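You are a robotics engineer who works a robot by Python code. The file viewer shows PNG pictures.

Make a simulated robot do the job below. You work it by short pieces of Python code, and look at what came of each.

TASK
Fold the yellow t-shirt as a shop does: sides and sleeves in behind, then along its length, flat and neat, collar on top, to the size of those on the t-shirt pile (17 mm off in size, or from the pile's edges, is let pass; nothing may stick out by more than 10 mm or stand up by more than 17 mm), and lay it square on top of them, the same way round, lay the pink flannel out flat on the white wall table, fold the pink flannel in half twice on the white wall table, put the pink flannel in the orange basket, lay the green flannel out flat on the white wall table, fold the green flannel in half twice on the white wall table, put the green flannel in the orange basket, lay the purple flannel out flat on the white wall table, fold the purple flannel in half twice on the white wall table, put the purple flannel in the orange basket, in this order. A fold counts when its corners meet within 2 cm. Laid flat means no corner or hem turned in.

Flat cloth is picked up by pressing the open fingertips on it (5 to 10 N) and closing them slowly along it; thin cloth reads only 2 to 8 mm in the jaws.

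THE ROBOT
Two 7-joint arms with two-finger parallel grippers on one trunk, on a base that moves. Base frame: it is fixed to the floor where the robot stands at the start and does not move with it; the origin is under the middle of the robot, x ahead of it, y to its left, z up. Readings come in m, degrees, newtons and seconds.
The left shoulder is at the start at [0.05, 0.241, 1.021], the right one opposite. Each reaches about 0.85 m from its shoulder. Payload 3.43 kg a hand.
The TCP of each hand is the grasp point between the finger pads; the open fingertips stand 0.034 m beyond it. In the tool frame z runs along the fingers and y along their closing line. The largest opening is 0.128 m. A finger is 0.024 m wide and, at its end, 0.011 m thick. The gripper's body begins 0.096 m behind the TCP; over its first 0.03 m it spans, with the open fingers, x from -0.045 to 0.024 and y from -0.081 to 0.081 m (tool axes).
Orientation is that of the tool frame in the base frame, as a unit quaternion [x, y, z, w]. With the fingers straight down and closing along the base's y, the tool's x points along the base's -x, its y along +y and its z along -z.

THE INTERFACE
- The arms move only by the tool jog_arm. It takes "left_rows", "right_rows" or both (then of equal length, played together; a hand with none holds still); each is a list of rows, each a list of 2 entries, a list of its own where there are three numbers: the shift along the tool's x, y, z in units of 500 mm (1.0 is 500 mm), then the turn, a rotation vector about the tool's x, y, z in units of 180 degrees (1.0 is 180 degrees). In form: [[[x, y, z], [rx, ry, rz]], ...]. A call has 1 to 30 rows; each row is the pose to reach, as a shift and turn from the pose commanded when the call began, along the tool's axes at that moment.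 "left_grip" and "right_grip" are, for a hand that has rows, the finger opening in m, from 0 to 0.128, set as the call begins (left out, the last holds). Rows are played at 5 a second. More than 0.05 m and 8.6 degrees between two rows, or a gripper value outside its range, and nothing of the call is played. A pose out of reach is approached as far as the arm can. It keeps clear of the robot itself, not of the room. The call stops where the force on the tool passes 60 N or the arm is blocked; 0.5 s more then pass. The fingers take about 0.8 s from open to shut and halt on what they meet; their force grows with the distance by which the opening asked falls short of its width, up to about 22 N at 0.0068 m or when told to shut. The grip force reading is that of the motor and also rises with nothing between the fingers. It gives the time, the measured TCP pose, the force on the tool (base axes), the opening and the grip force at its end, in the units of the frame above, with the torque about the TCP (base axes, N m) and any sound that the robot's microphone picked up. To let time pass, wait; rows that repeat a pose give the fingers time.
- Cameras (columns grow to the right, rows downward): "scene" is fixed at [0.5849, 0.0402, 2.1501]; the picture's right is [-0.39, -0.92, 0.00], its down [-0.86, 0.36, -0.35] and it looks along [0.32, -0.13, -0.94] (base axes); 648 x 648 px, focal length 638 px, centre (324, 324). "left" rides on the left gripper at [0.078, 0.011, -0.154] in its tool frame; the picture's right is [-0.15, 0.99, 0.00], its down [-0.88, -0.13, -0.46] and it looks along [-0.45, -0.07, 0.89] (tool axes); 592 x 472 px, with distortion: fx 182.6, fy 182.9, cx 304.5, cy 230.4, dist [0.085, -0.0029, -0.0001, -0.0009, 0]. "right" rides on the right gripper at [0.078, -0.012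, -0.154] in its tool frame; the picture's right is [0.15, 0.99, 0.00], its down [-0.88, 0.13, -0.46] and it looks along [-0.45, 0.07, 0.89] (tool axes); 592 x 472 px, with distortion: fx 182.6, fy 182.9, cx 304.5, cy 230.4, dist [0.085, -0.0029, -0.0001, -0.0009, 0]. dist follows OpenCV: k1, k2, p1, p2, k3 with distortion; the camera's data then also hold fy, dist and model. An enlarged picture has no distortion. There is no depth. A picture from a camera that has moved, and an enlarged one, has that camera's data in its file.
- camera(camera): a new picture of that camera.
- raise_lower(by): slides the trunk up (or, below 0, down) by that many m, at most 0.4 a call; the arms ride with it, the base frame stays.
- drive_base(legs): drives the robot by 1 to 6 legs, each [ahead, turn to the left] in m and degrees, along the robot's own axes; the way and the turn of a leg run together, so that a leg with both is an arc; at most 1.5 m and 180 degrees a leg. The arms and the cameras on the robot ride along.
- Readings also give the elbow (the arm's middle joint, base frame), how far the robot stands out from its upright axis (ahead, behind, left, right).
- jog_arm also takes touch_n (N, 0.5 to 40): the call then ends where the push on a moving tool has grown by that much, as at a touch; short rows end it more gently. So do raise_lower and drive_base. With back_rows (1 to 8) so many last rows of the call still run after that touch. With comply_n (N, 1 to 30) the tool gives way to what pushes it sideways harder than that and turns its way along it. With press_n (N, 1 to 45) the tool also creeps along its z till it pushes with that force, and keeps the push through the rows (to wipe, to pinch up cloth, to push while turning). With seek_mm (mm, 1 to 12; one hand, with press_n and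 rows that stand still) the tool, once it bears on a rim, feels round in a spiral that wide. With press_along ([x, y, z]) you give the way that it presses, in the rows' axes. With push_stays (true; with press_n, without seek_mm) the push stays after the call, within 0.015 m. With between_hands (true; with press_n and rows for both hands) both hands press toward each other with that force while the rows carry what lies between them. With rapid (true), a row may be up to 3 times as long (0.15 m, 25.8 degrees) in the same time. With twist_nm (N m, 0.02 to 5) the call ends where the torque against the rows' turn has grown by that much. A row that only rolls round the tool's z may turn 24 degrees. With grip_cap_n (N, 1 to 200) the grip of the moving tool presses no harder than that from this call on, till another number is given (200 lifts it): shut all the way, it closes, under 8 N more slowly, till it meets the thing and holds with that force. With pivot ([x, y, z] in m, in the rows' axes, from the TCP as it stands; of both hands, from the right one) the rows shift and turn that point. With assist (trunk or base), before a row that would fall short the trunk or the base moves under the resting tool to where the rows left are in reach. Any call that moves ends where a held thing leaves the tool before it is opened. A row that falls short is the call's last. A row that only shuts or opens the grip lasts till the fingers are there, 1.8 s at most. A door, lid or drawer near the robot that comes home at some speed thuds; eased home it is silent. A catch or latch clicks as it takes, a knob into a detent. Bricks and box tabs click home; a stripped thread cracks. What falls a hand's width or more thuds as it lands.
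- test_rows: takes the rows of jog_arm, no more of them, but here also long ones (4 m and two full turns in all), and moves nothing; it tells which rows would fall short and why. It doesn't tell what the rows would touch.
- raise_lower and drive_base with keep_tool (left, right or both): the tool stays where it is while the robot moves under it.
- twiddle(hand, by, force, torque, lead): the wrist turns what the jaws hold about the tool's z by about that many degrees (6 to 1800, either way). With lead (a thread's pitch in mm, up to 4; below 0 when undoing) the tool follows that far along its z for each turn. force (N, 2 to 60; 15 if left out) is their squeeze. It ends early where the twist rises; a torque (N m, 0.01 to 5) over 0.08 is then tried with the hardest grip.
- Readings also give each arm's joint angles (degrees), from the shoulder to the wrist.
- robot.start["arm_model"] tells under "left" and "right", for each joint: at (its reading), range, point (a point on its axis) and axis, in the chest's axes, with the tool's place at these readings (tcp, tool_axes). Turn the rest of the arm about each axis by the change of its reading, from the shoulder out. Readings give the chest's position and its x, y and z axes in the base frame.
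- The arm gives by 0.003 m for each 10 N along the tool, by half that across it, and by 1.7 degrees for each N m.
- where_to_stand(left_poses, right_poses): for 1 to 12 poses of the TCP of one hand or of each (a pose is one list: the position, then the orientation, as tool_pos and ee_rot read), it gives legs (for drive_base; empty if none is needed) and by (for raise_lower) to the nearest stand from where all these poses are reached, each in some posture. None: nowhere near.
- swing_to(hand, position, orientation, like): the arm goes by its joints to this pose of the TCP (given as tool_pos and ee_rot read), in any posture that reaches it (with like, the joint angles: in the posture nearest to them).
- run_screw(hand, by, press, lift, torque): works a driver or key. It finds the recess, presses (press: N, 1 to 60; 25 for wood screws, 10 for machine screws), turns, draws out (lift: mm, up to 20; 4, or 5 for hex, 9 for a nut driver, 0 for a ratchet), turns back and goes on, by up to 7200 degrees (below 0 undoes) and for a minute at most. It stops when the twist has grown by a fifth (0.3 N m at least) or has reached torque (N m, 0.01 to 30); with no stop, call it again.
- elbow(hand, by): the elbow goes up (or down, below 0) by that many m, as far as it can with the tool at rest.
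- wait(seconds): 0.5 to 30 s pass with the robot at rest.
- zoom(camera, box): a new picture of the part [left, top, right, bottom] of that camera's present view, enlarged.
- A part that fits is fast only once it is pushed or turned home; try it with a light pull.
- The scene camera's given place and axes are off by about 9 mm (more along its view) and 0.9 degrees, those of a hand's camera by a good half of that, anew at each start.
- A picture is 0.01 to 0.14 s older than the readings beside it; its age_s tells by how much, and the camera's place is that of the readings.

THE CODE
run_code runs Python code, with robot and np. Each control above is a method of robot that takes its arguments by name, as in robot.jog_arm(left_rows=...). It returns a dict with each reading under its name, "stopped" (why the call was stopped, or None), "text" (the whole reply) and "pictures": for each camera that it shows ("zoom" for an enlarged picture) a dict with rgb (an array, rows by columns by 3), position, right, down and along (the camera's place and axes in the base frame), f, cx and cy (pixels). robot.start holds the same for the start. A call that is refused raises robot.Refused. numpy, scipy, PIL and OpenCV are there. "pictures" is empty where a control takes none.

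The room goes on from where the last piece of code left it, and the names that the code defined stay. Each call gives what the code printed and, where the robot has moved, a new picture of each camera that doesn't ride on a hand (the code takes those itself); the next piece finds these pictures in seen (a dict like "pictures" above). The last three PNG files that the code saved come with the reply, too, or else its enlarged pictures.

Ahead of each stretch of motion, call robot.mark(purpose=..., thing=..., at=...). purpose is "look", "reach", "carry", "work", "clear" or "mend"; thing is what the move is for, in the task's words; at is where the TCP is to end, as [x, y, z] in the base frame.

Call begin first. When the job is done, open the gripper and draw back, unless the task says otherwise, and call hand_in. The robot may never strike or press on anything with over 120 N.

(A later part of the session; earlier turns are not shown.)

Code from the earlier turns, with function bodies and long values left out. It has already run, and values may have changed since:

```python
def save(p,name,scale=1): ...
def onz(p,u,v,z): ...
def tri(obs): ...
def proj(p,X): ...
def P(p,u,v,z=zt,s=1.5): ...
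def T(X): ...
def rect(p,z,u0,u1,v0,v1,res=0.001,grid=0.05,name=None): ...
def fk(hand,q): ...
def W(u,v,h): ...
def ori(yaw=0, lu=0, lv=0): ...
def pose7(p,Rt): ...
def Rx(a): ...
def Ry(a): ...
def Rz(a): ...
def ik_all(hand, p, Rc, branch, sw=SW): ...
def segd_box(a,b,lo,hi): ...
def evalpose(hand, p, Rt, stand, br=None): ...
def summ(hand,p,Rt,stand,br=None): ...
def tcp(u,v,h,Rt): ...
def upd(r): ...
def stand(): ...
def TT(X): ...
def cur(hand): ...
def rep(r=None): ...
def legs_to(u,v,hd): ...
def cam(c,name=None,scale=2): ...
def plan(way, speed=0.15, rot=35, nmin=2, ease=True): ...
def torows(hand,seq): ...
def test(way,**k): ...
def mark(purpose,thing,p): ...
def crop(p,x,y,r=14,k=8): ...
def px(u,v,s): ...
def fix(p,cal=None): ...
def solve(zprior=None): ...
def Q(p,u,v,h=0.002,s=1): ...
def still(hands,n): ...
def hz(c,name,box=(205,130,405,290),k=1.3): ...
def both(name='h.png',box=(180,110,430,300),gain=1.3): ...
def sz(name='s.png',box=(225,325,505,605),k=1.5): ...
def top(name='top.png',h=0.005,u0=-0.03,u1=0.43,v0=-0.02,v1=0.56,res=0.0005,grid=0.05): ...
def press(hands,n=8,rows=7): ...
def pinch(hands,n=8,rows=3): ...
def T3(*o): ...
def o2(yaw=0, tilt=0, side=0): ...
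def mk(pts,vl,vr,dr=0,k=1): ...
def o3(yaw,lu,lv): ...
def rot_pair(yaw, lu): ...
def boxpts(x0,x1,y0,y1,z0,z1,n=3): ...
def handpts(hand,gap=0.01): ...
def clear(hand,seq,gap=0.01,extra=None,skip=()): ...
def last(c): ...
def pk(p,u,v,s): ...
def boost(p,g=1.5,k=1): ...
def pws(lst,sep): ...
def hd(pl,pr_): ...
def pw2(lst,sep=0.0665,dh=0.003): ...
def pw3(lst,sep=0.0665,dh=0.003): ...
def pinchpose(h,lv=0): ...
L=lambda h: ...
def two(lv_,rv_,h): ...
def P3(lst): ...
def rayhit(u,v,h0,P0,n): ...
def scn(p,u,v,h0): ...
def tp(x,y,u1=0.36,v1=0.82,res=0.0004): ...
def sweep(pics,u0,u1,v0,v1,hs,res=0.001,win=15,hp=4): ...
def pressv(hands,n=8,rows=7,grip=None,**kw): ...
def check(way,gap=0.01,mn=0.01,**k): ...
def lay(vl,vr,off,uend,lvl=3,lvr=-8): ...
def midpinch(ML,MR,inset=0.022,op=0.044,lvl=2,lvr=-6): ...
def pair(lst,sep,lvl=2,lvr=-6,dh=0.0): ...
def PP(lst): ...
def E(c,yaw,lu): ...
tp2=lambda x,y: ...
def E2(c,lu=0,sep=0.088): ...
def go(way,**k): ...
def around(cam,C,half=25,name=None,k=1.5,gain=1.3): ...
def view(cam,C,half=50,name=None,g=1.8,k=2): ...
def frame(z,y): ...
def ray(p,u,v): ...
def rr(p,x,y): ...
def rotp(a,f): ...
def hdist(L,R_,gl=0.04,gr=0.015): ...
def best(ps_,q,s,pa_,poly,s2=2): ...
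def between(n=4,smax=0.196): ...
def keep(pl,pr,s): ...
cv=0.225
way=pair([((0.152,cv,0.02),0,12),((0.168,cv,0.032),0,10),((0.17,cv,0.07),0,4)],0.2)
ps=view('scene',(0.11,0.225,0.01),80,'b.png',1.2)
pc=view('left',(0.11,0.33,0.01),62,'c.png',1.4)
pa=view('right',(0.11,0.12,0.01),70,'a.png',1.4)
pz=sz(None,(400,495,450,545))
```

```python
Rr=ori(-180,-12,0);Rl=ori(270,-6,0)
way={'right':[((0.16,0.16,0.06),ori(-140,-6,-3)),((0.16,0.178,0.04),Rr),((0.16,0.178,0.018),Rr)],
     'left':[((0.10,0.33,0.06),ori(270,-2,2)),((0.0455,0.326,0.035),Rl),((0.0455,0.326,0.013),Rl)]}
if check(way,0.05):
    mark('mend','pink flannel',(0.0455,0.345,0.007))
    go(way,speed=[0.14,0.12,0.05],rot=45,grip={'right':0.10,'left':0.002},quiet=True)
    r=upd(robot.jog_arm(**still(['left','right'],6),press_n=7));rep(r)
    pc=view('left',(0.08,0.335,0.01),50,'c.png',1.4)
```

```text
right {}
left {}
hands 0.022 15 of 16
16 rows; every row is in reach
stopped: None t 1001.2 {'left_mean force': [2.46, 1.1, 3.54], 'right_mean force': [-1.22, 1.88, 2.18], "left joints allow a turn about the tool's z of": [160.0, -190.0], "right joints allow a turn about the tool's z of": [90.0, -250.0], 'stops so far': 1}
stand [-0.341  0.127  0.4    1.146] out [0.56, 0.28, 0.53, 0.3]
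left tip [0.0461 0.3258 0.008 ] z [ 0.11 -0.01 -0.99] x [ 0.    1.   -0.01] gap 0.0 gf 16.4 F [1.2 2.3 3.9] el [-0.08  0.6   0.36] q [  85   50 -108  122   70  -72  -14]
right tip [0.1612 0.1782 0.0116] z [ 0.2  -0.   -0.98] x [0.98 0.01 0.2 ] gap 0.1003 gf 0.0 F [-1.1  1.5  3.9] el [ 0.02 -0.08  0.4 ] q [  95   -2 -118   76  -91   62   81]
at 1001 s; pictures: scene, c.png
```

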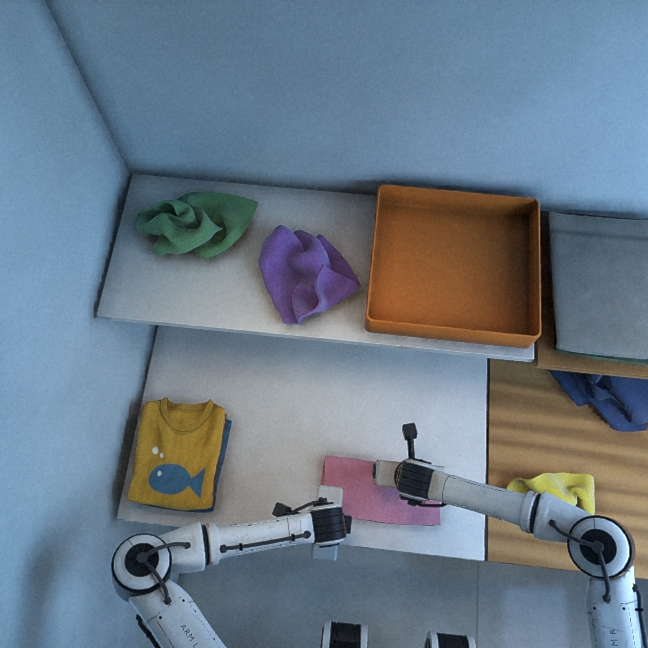

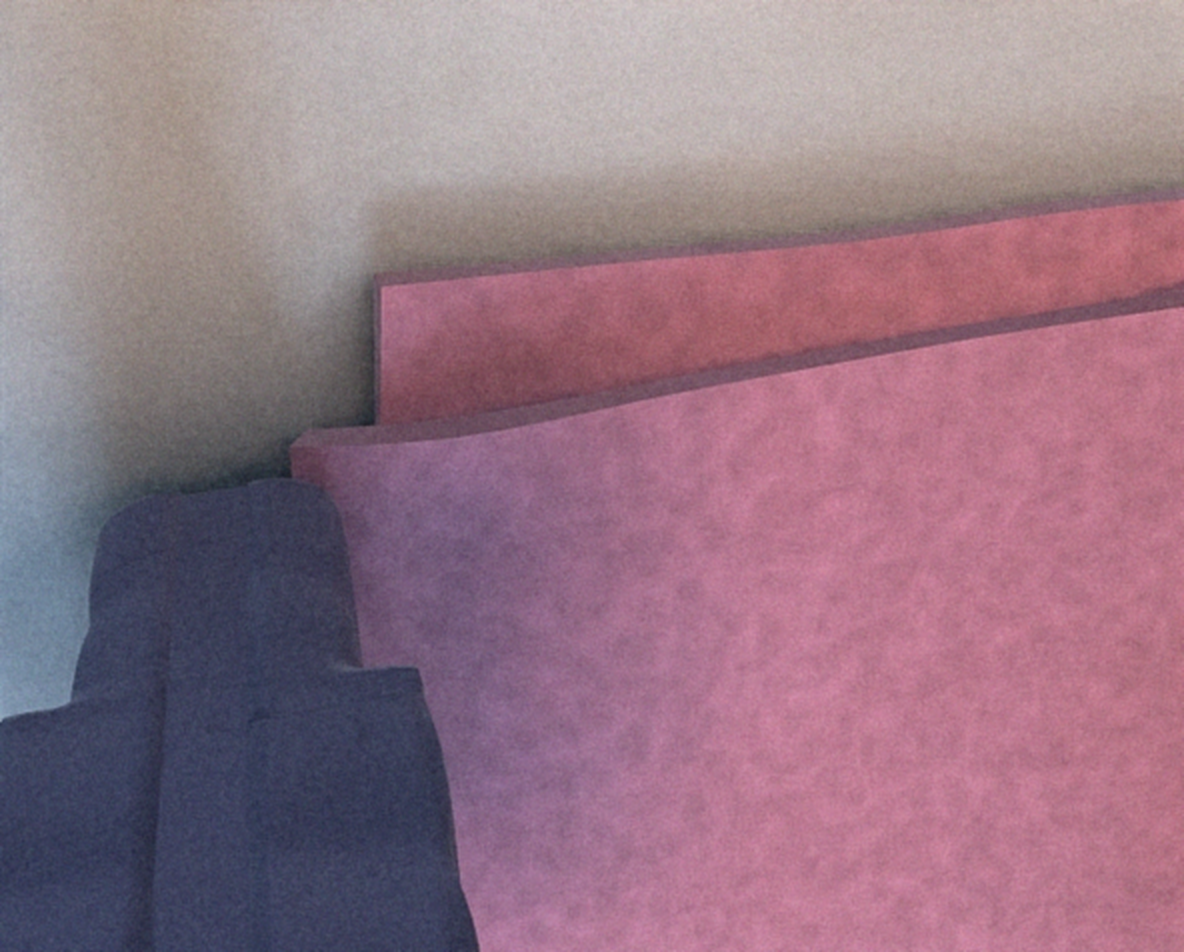

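```python
Rl=ori(270,0,0)
go({'left':[((0.046,0.326,0.0062),Rl),((0.046,0.346,0.0062),Rl)]},speed=0.025,rot=15,hold=1)
pc=view('left',(0.08,0.345,0.01),50,'c.png',1.4);ps=view('scene',(0.11,0.225,0.01),80,'b.png',1.2)
```

```text
stopped: None t 1003.2 {"left joints allow a turn about the tool's z of": [150.0, -200.0], 'stops so far': 1}
stand [-0.341  0.127  0.4    1.146] out [0.56, 0.28, 0.54, 0.3]
left tip [0.0454 0.3457 0.0067] z [ 0.  0. -1.] x [0. 1. 0.] gap 0.0 gf 16.5 F [ 2.1 -0.5  4.8] el [-0.09  0.6   0.37] q [  86   51 -106  116   78  -74  -23]
right tip [0.1611 0.1782 0.0117] z [ 0.2  -0.   -0.98] x [0.98 0.   0.2 ] gap 0.1003 gf 0.0 F [-1.2  1.6  4.1] el [ 0.02 -0.08  0.4 ] q [  95   -2 -118   76  -91   62   81]
at 1005 s; pictures: scene, c.png, b.png
```

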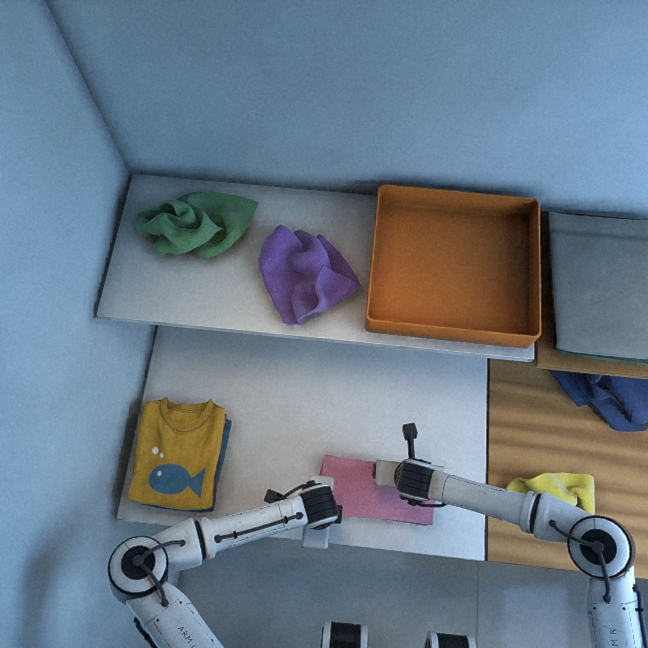

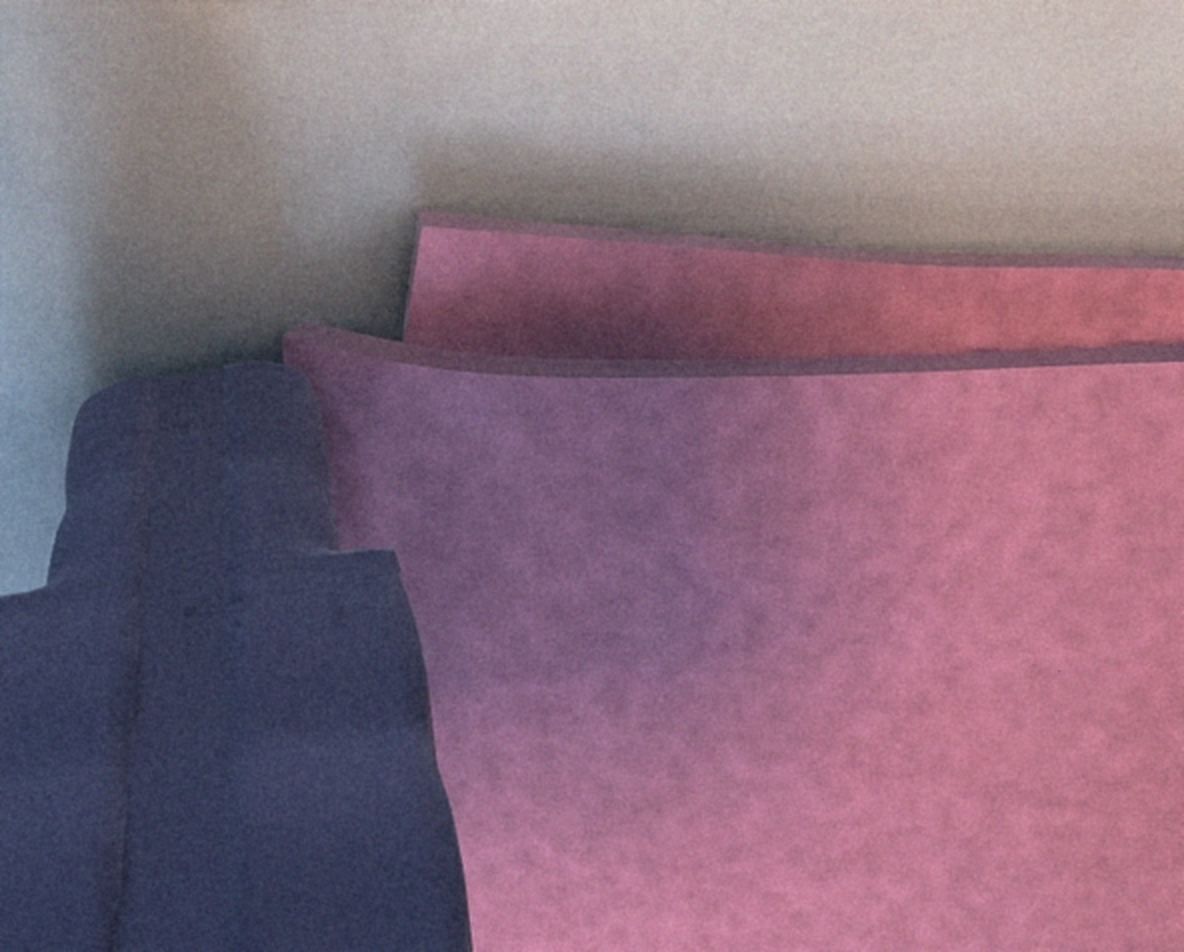

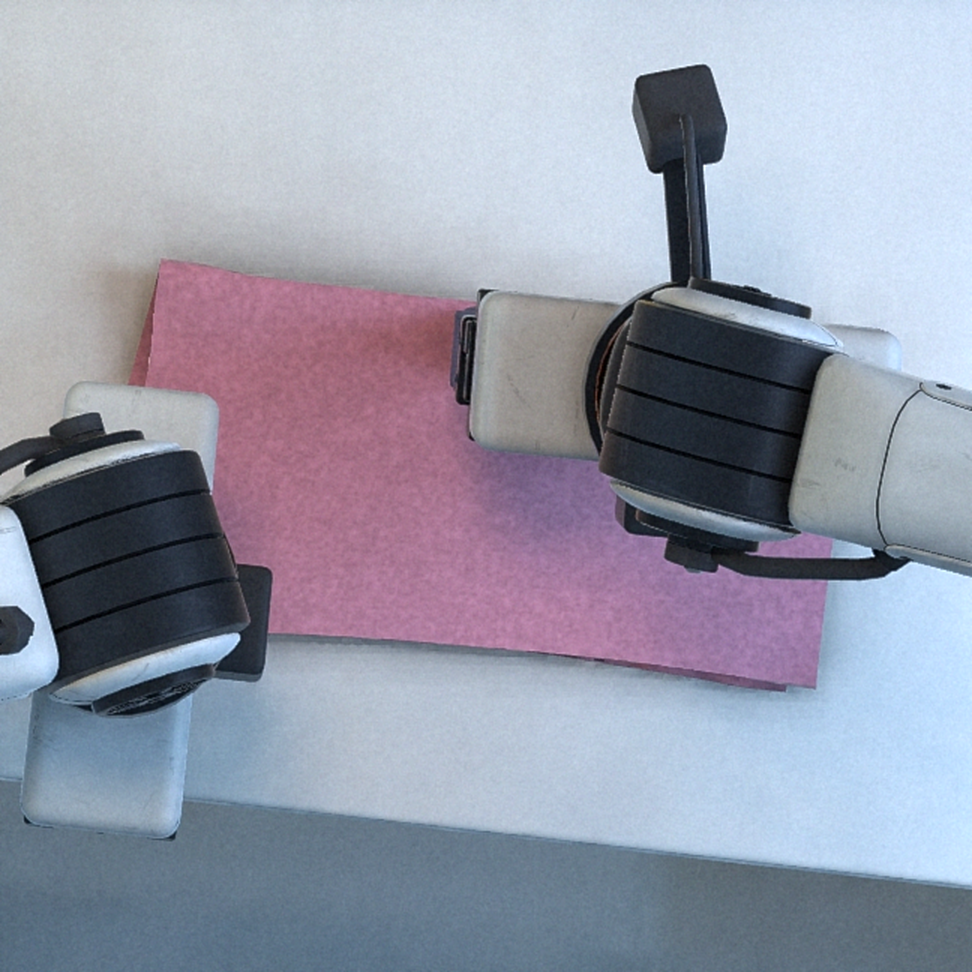

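```python
pr_,Rr_=cur('right')
go({'right':[(pr_+[0,0.018,-0.0005],Rr_)]},speed=0.03,quiet=True)
Rl=ori(270,-4,14);Rr=ori(-90,-4,-28)
way={'left':[((0.046,0.347,0.02),ori(270,0,0)),((0.07,0.39,0.035),Rl),((0.08,0.395,0.03),Rl)],
     'right':[(pr_+[0,0.018,0.02],Rr_),((0.10,0.23,0.05),ori(-135,-8,-15)),((0.047,0.285,0.04),Rr)]}
if check(way,0.03):
    go(way,speed=[0.06,0.12,0.12],rot=45,grip={'right':0.0},quiet=True)
    ps=view('scene',(0.11,0.245,0.01),80,'b.png',1.2);pc=view('left',(0.08,0.35,0.01),50,'c.png',1.4);pa=view('right',(0.07,0.32,0.01),50,'a.png',1.4)
```

```text
left {}
right {}
hands 0.022 0 of 16
16 rows; every row is in reach
at 1010 s; pictures: scene, b.png, c.png, a.png
```

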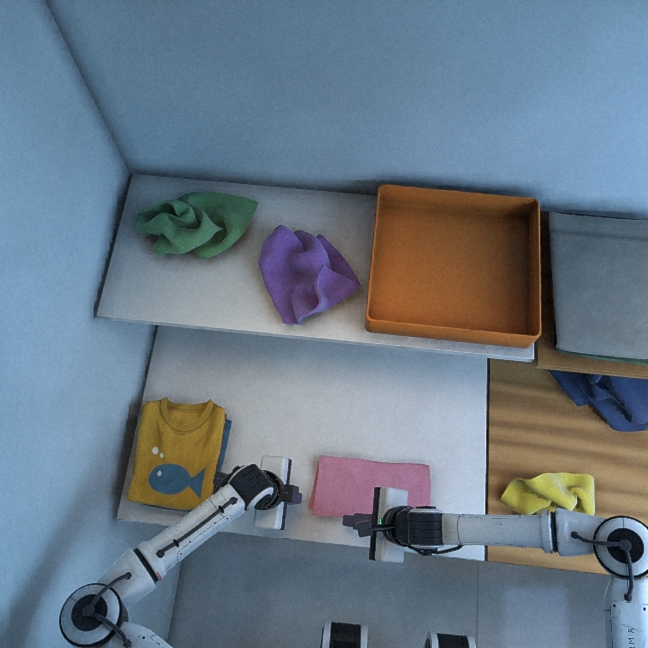

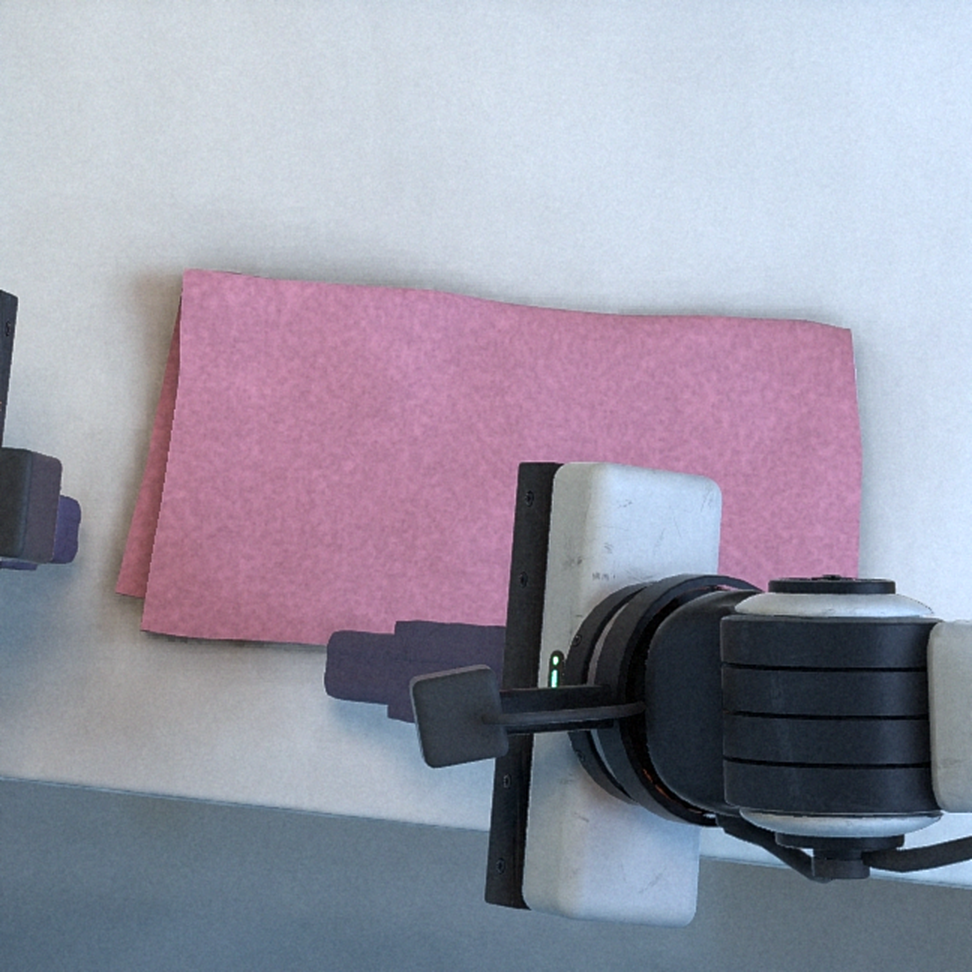

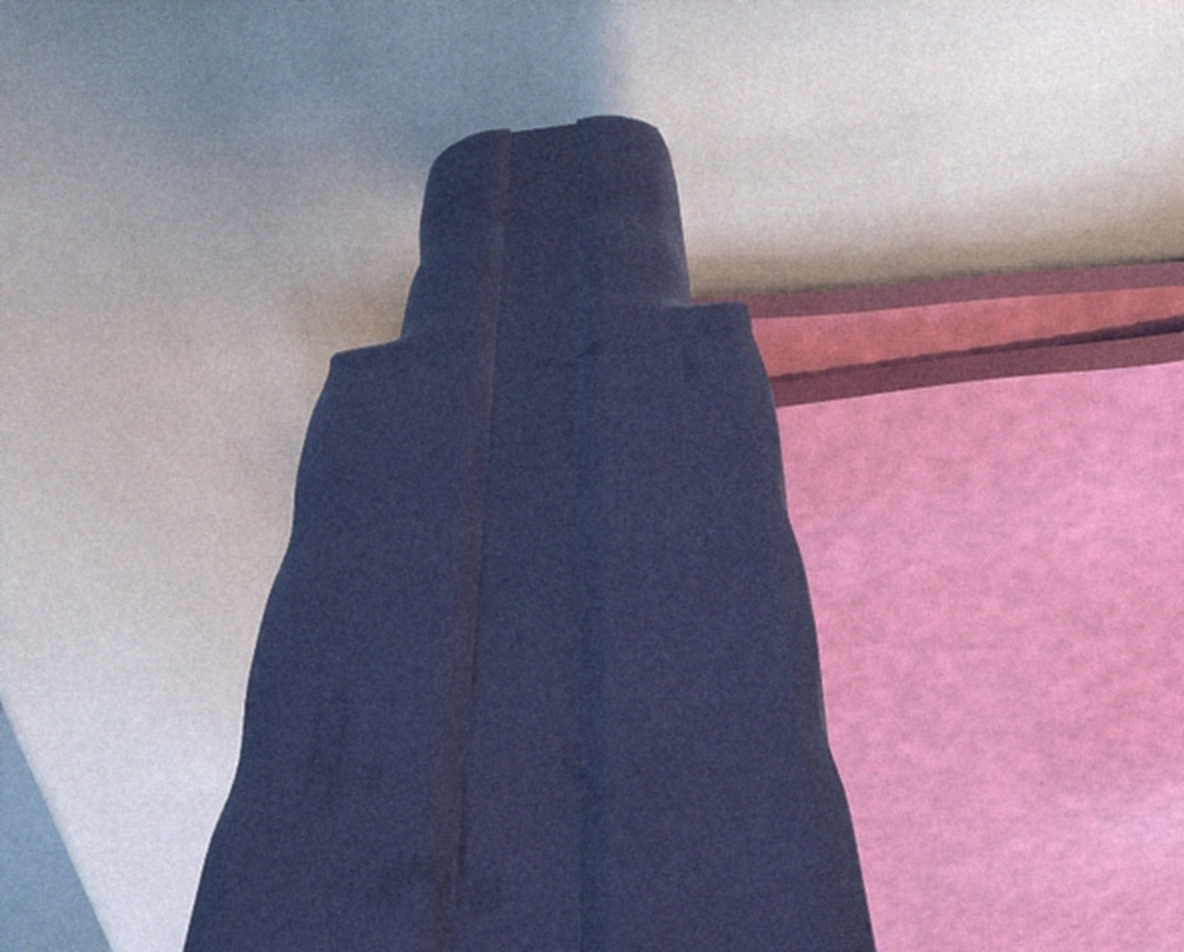

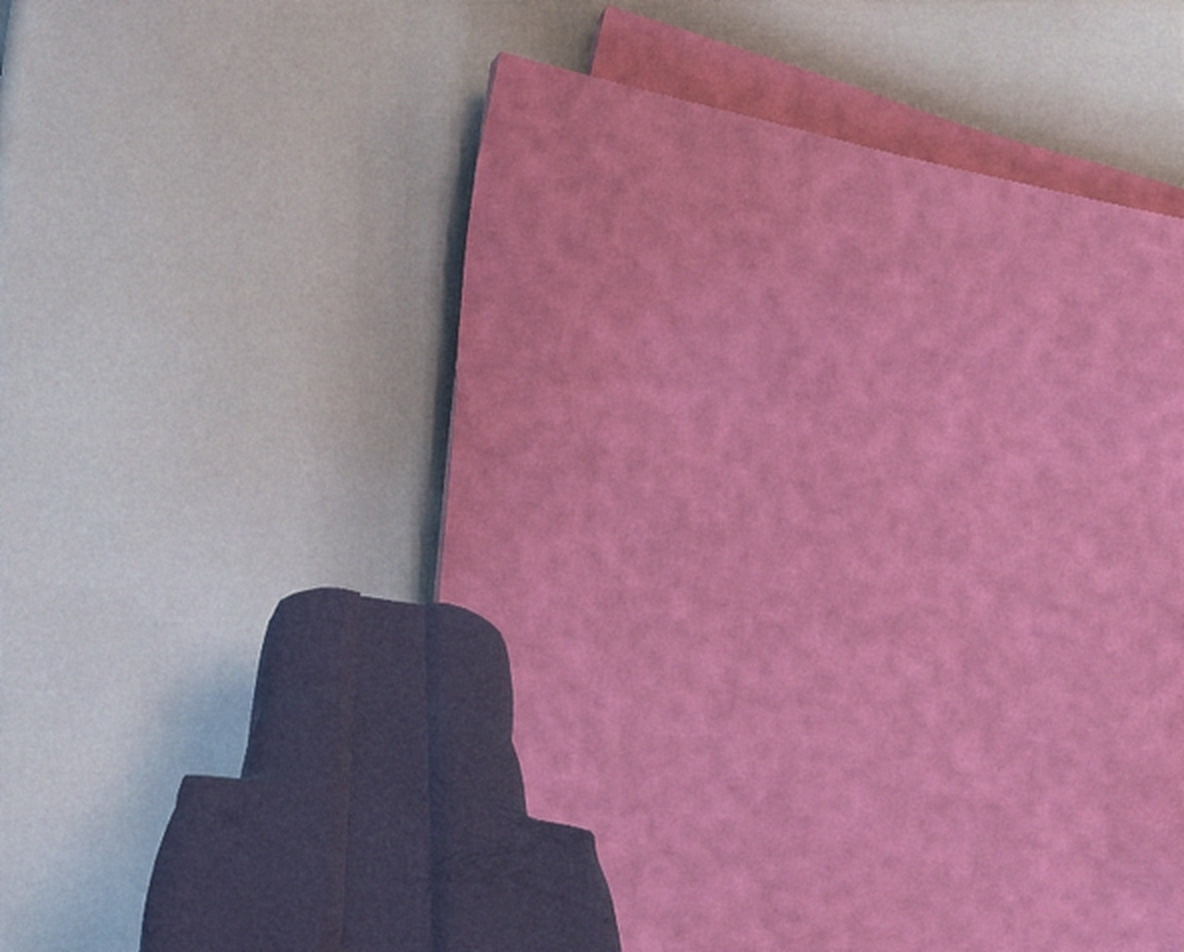

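```python
print('top NL',T3(pk(ps,141,630,1.5),pk(pa,499,53,2)))
print('bot NL',T3(pk(ps,116,593,1.5),pk(pa,607,7,2)))
print('top hem',[np.round(Q(pa,x,y,0.0115,2),4) for x,y in((470,250),(450,450),(440,590))])
print('bot left hem',[np.round(Q(pa,x,y,0.006,2),4) for x,y in((750,52),(900,100))])
print('fold ends',Q(ps,186,269,0.014,1.5),Q(ps,851,329,0.014,1.5))
```

```text
top NL (array([0.051 , 0.3605, 0.0162]), [0.0001, 0.0001])
bot NL (array([0.0629, 0.3706, 0.009 ]), [0.0001, 0.0001])
top hem [array([0.0515, 0.3411, 0.0115]), array([0.0522, 0.3197, 0.0115]), array([0.0532, 0.3048, 0.0115])]
bot left hem [array([0.0802, 0.37  , 0.006 ]), array([0.0979, 0.3679, 0.006 ])]
fold ends [0.1748 0.3585 0.014 ] [0.1786 0.1236 0.014 ]
at 1010 s; pictures: none, as the robot has not moved
```

```python
Rl=ori(270,0,0);Rr=ori(-90,0,-40)
way={'left':[((0.079,0.387,0.02),Rl),((0.079,0.3845,0.0045),Rl)],'right':[((0.0475,0.33,0.035),Rr),((0.0475,0.332,0.0137),Rr)]}
if check(way,0.002):
    mark('mend','pink flannel',(0.05,0.345,0.014))
    go(way,speed=[0.08,0.04],quiet=True)
    go({'right':[((0.05,0.3455,0.0137),Rr)]},speed=0.02,hold=1)
    ps=view('scene',(0.11,0.245,0.01),80,'b.png',1.2);pc=view('left',(0.08,0.36,0.01),50,'c.png',1.4);pa=view('right',(0.07,0.35,0.01),50,'a.png',1.4)
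```

```text
left {}
right {}
hands 0.032 4 of 5
5 rows; every row is in reach
stopped: None t 1013.8 {"right joints allow a turn about the tool's z of": [180.0, -160.0], 'stops so far': 1}
stand [-0.341  0.127  0.4    1.145] out [0.49, 0.28, 0.55, 0.3]
left tip [0.0791 0.3839 0.0037] z [ 0.   -0.01 -1.  ] x [ 0.    1.   -0.01] gap 0.0 gf 16.4 F [1.4 2.3 3.2] el [-0.1   0.61  0.37] q [  86   54 -106  108   82  -72  -34]
right tip [0.0498 0.3454 0.014 ] z [-0.    0.64 -0.77] x [-0.    0.77  0.64] gap 0.0 gf 17.5 F [ 0.5 -0.3  3.4] el [ 0.02 -0.1   0.33] q [  82    2 -111   86  -94   29   -6]
at 1014 s; pictures: scene, b.png, c.png, a.png
```

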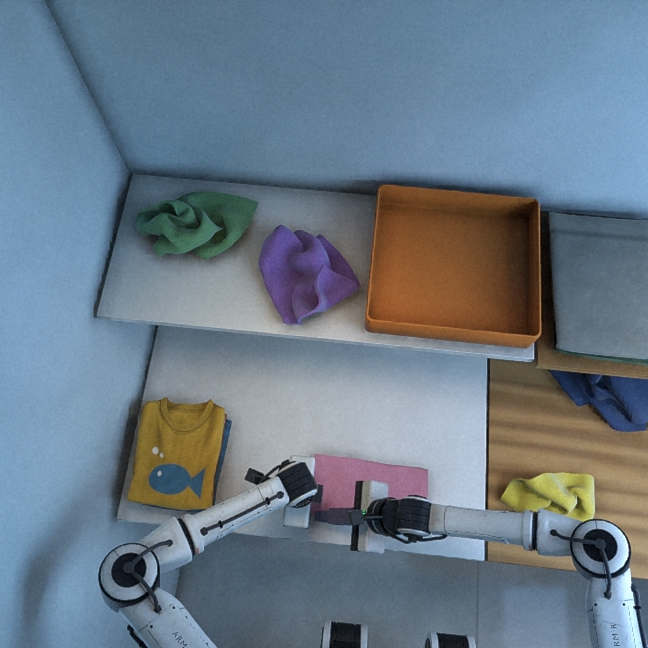

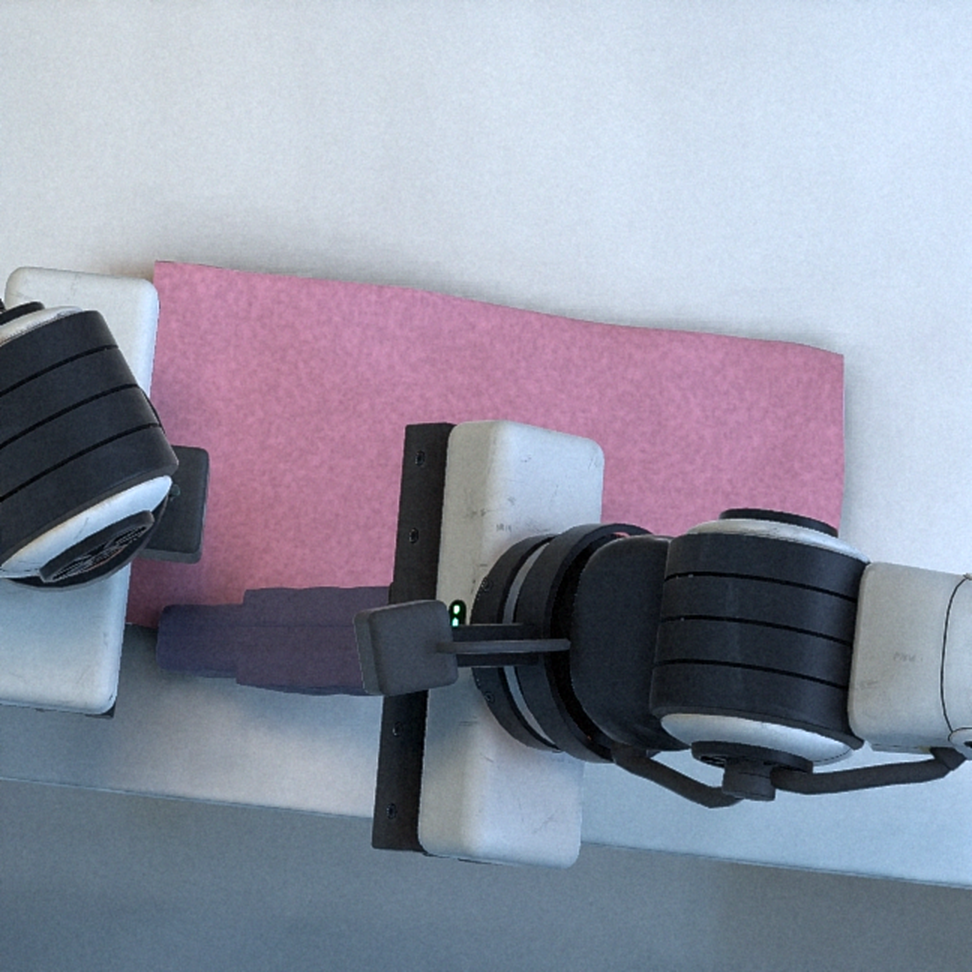

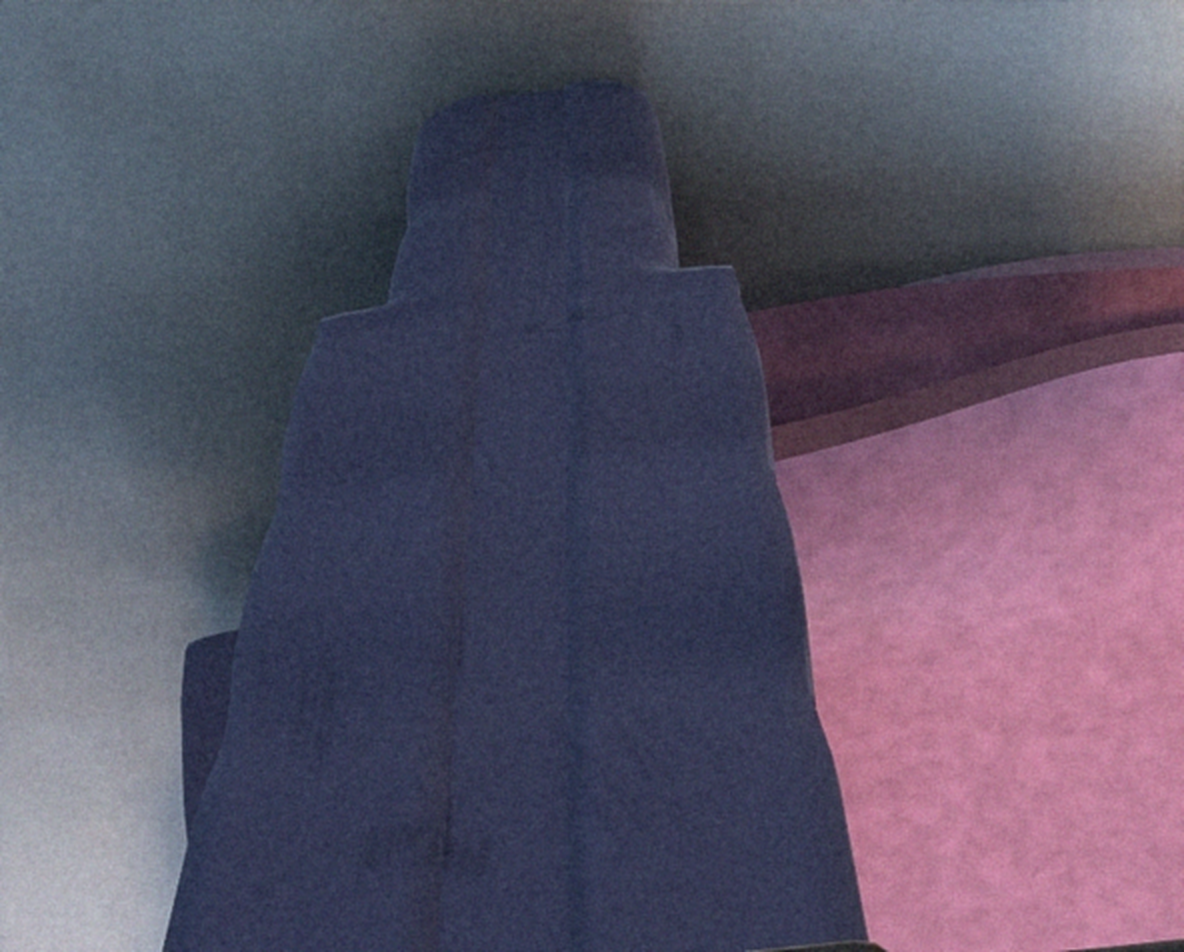

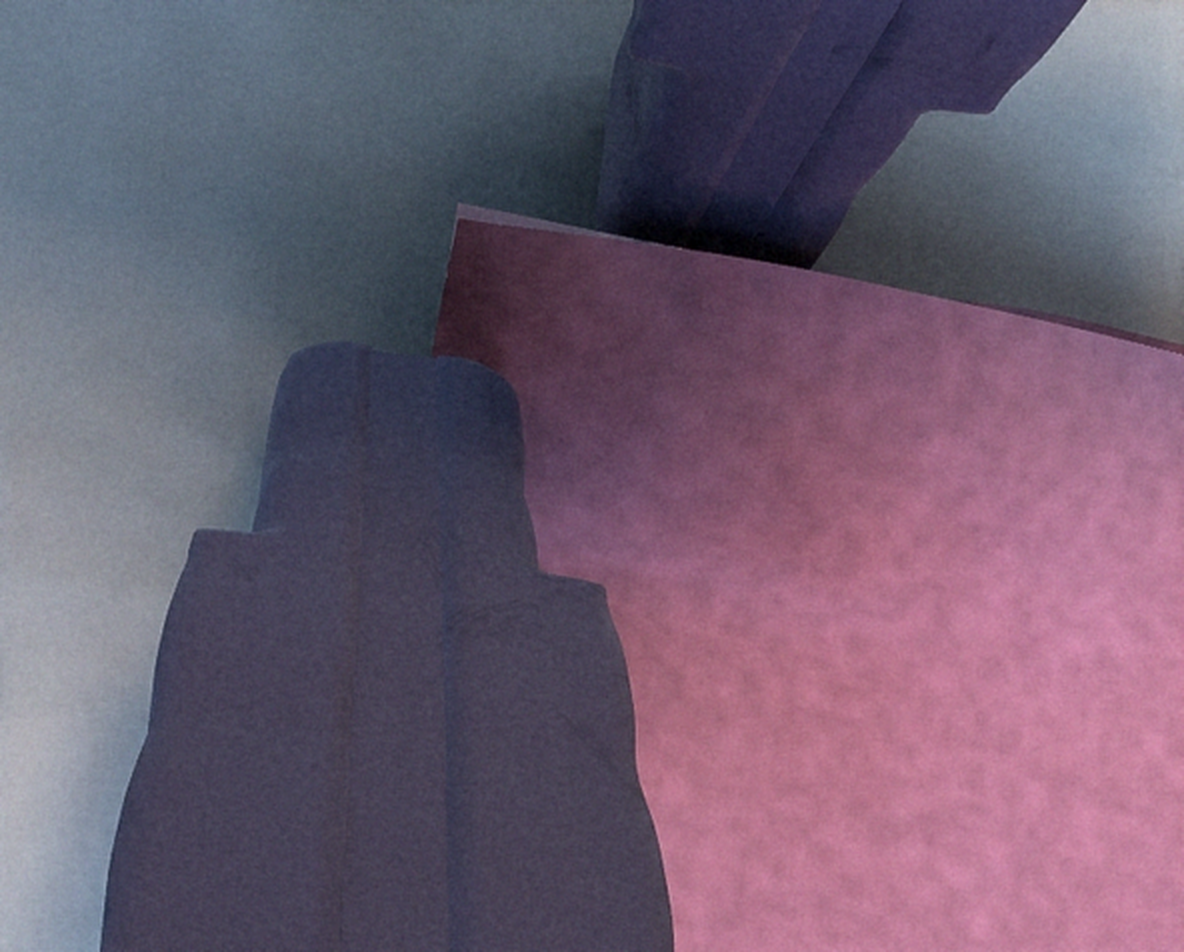

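```python
import time,inspect
print(cur('left'),cur('right'),stand())
```

```text
(array([0.0791, 0.3839, 0.0037]), array([[ 0.0023,  1.    ,  0.0021],
       [ 1.    , -0.0023, -0.0082],
       [-0.0082,  0.0021, -1.    ]])) (array([0.0498, 0.3454, 0.014 ]), array([[-0.0021,  1.    , -0.0002],
       [ 0.7709,  0.0017,  0.6369],
       [ 0.6369,  0.0012, -0.7709]])) (np.float64(-0.3413425465196114), np.float64(0.12736967993429854), np.float64(0.40015256890702844), 1.145)
at 1014 s; pictures: none, as the robot has not moved
```

```python
mark('clear','pink flannel',(0.05,0.30,0.07))
way={'left':[((0.079,0.392,0.012),ori(270,0,0)),((0.10,0.41,0.06),ori(270,0,5)),((0.11,0.42,0.09),ori(270,0,8))],
     'right':[((0.05,0.344,0.028),ori(-90,0,-40)),((0.05,0.30,0.06),ori(-90,0,-35)),((0.06,0.24,0.08),ori(-90,0,-25))]}
if check(way,0.0): 
    r=go(way,grip={'left':0.048,'right':0.048})
    ps=view('scene',(0.115,0.25,0.005),42,'a.png')
    pl_=view('left',(0.06,0.37,0.005),60,'b.png')
    pr_=view('right',(0.06,0.25,0.005),130,'c.png')
```

```text
left {}
right {}
hands 0.025 0 of 7
7 rows; every row is in reach
stopped: None t 1015.7 {"left joints allow a turn about the tool's z of": [120.0, -220.0], "right joints allow a turn about the tool's z of": [240.0, -160.0], 'stops so far': 1}
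stand [-0.341  0.127  0.4    1.147] out [0.52, 0.28, 0.57, 0.35]
left tip [0.1103 0.42   0.0905] z [ 0.   -0.13 -0.99] x [-0.    0.99 -0.13] gap 0.0482 gf 0.1 F [2.4 1.6 1.9] el [-0.13  0.63  0.39] q [ 92  62 -98 103  95 -78 -50]
right tip [0.0603 0.2401 0.0785] z [-0.    0.42 -0.91] x [0.   0.91 0.42] gap 0.0477 gf 0.0 F [0.1 1.5 0. ] el [ 0.02 -0.16  0.42] q [  96   12 -109   99  -84   47   -6]
at 1016 s; pictures: scene, a.png, b.png, c.png
```

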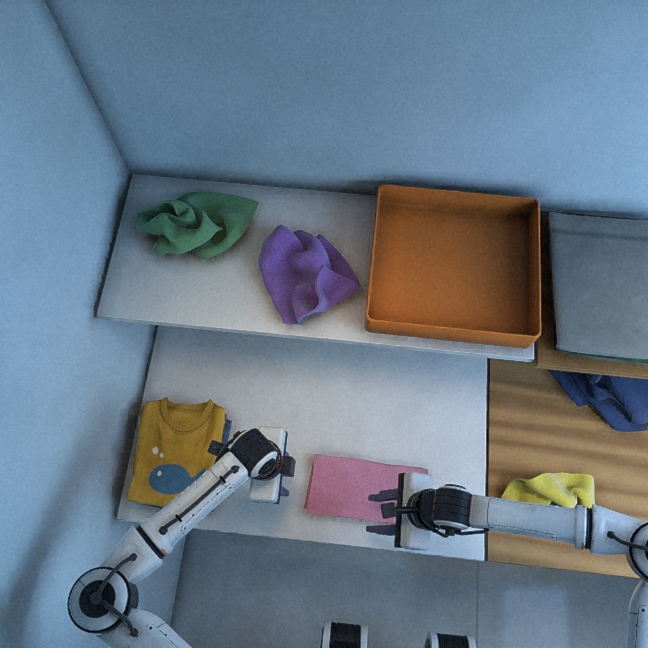

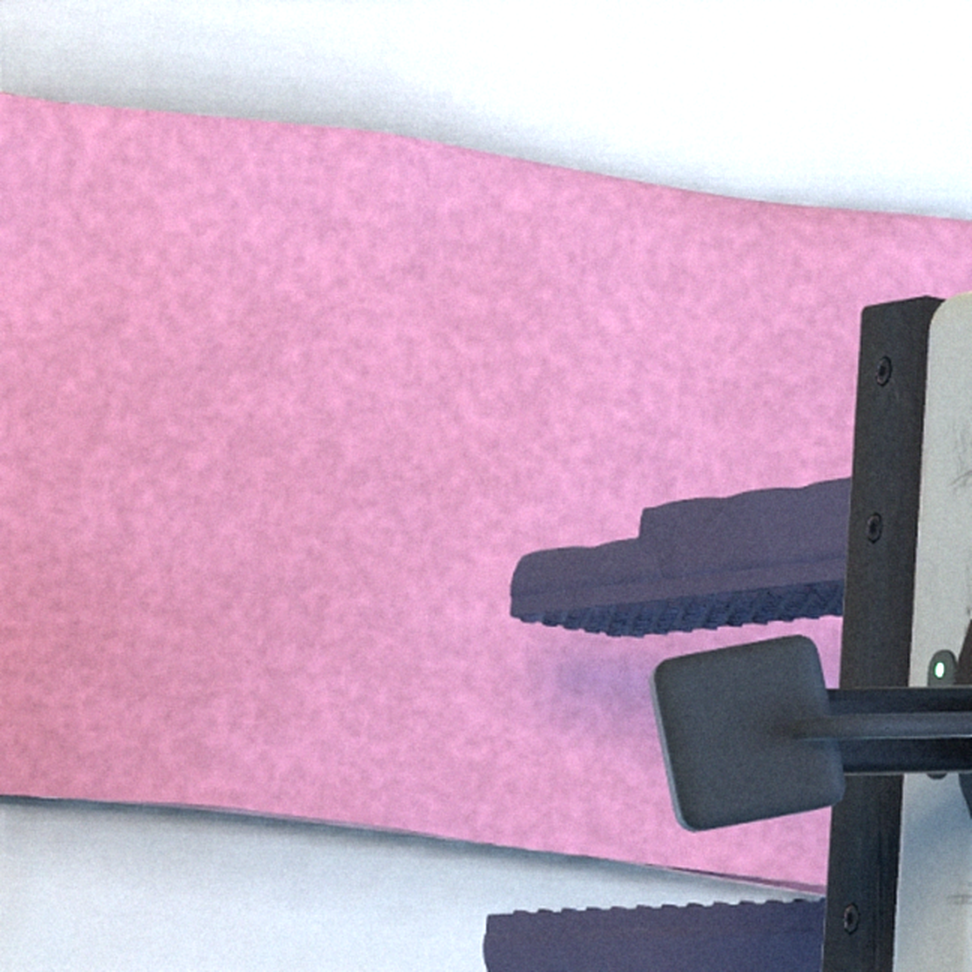

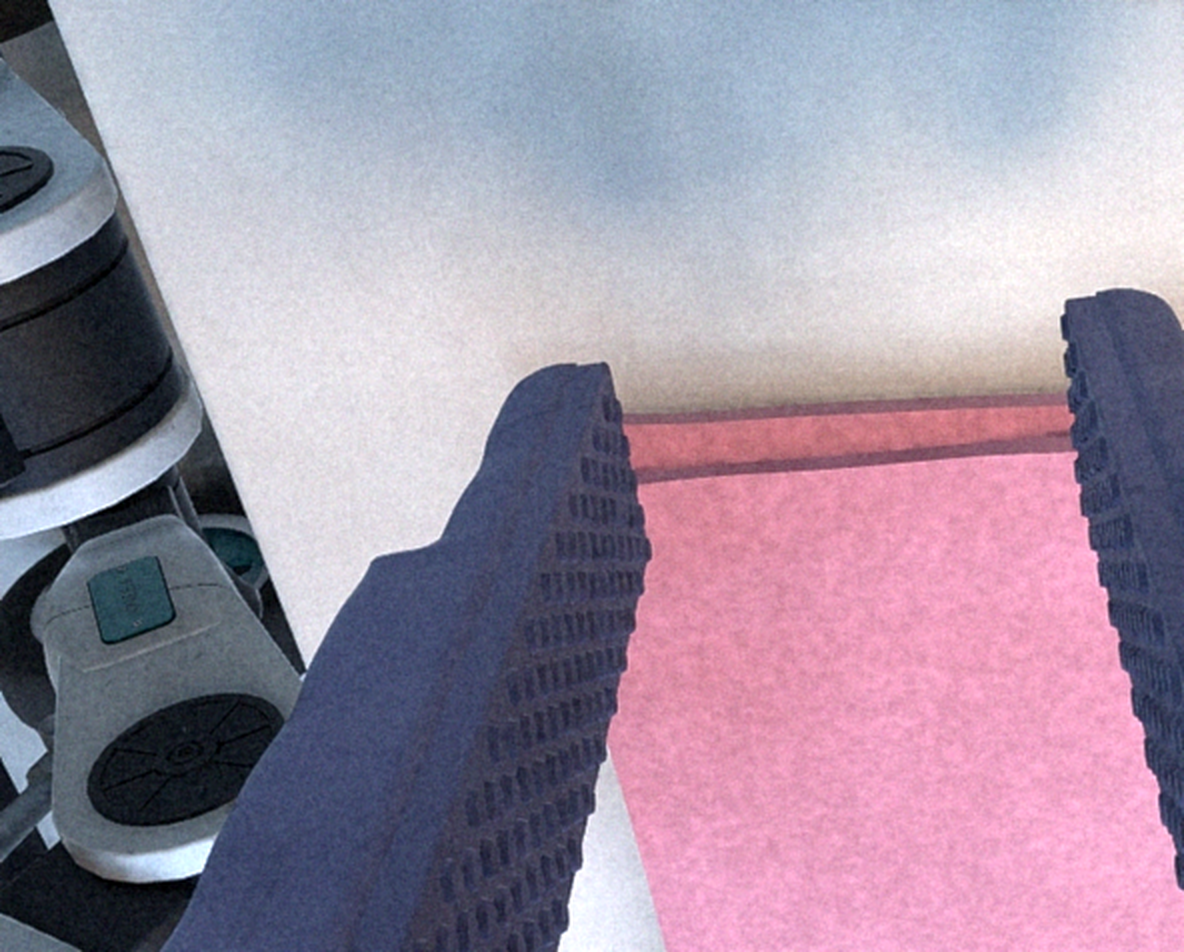

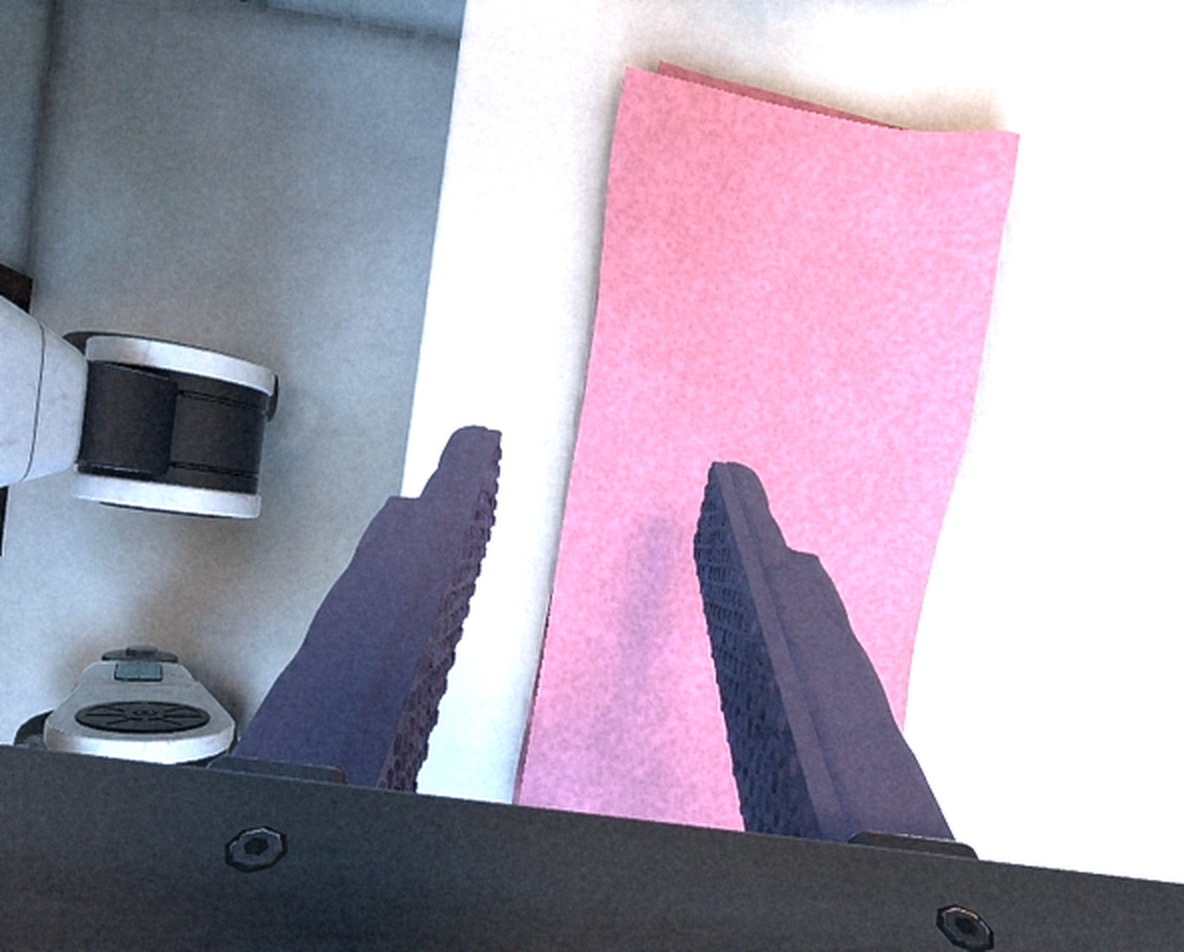

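```python
print('top near-left',Q(pr_,626,67,0.010,2))
print('bottom near-left',Q(pr_,660,62,0.006,2))
print('far-left',Q(pr_,1019,133,0.008,2))
print('near mid',Q(pr_,577,450,0.01,2),'far mid',Q(pr_,963,455,0.008,2),Q(pr_,927,580,0.008,2), Q(pr_,524,760,0.01,2))
for x,y in[(640,418),(1060,397),(640,480),(1060,445)]: print(Q(pl_,x,y,0.007,2))
ps=view('scene',(0.115,0.25,0.005),75,'a.png')
```

```text
top near-left [0.0527 0.3758 0.01  ]
bottom near-left [0.0631 0.3812 0.006 ]
far-left [0.1803 0.3773 0.008 ]
near mid [0.0538 0.2565 0.01  ] far mid [0.1781 0.273  0.008 ] [0.1725 0.2312 0.008 ] [0.0506 0.1567 0.01  ]
[0.0712 0.3818 0.007 ]
[0.1383 0.3759 0.007 ]
[0.0689 0.3704 0.007 ]
[0.1377 0.367  0.007 ]
at 1016 s; pictures: a.png
```

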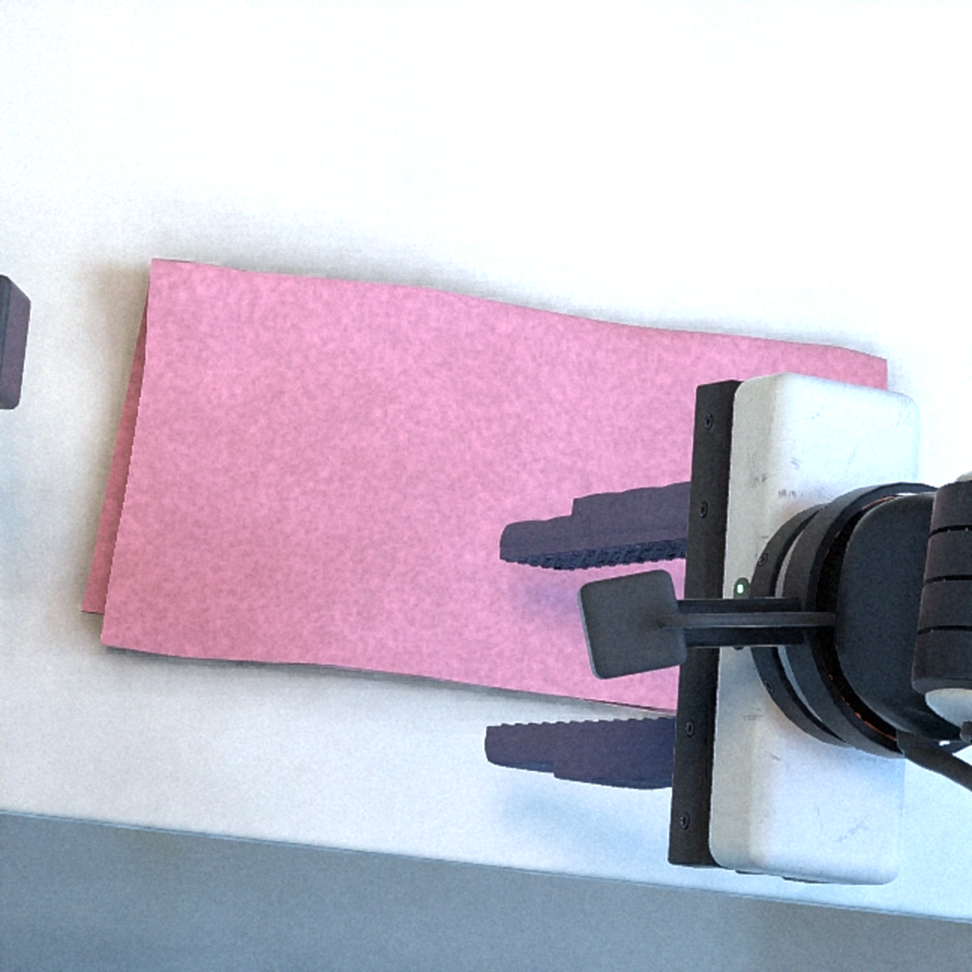

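```python
for nm,(x,y,h) in dict(tl=(101,643,0.011),bl=(81,611,0.006),fl=(152,260,0.008),fr=(886,359,0.008),tmid=(131,440,0.011),bmid=(119,440,0.006)).items(): print(nm,Q(ps,x,y,h,1.5))
Rg=ori(-180,-18,3)
mark('reach','pink flannel',(0.122,0.35,0.03))
way={'left':[((0.11,0.47,0.12),ori(270,0,18)),((0.11,0.51,0.14),ori(270,0,25)),((0.11,0.52,0.145),ori(270,0,28))],
     'right':[((0.08,0.28,0.075),ori(-125,-8,-14)),((0.11,0.33,0.055),ori(-165,-15,-2)),((0.122,0.35,0.028),Rg)]}
ok=check(way,0.044)
print(summ('right',np.array([0.122,0.35,0.04]),Rg,stand()) if False else '')
```

```text
tl [0.0531 0.3726 0.011 ]
bl [0.0627 0.3804 0.006 ]
fl [0.1771 0.37   0.008 ]
fr [0.1704 0.1252 0.008 ]
tmid [0.1177 0.3703 0.011 ]
bmid [0.1179 0.3744 0.006 ]
left {}
right {}
hands 0.072 15 of 16
16 rows; right hand would fall short: row 12, 13, 14, 15, 16 (row 12: the arm would meet the robot's body; short by 0.007 m and 4.0 degrees; no clear posture reaches the last pose from here; it does with the tool turned by [25.0, -14.0, 9.0] degrees about the base axes; with assist the robot looks for a place from which the rows are in reach)
*** NOT OK
at 1016 s; pictures: scene
```

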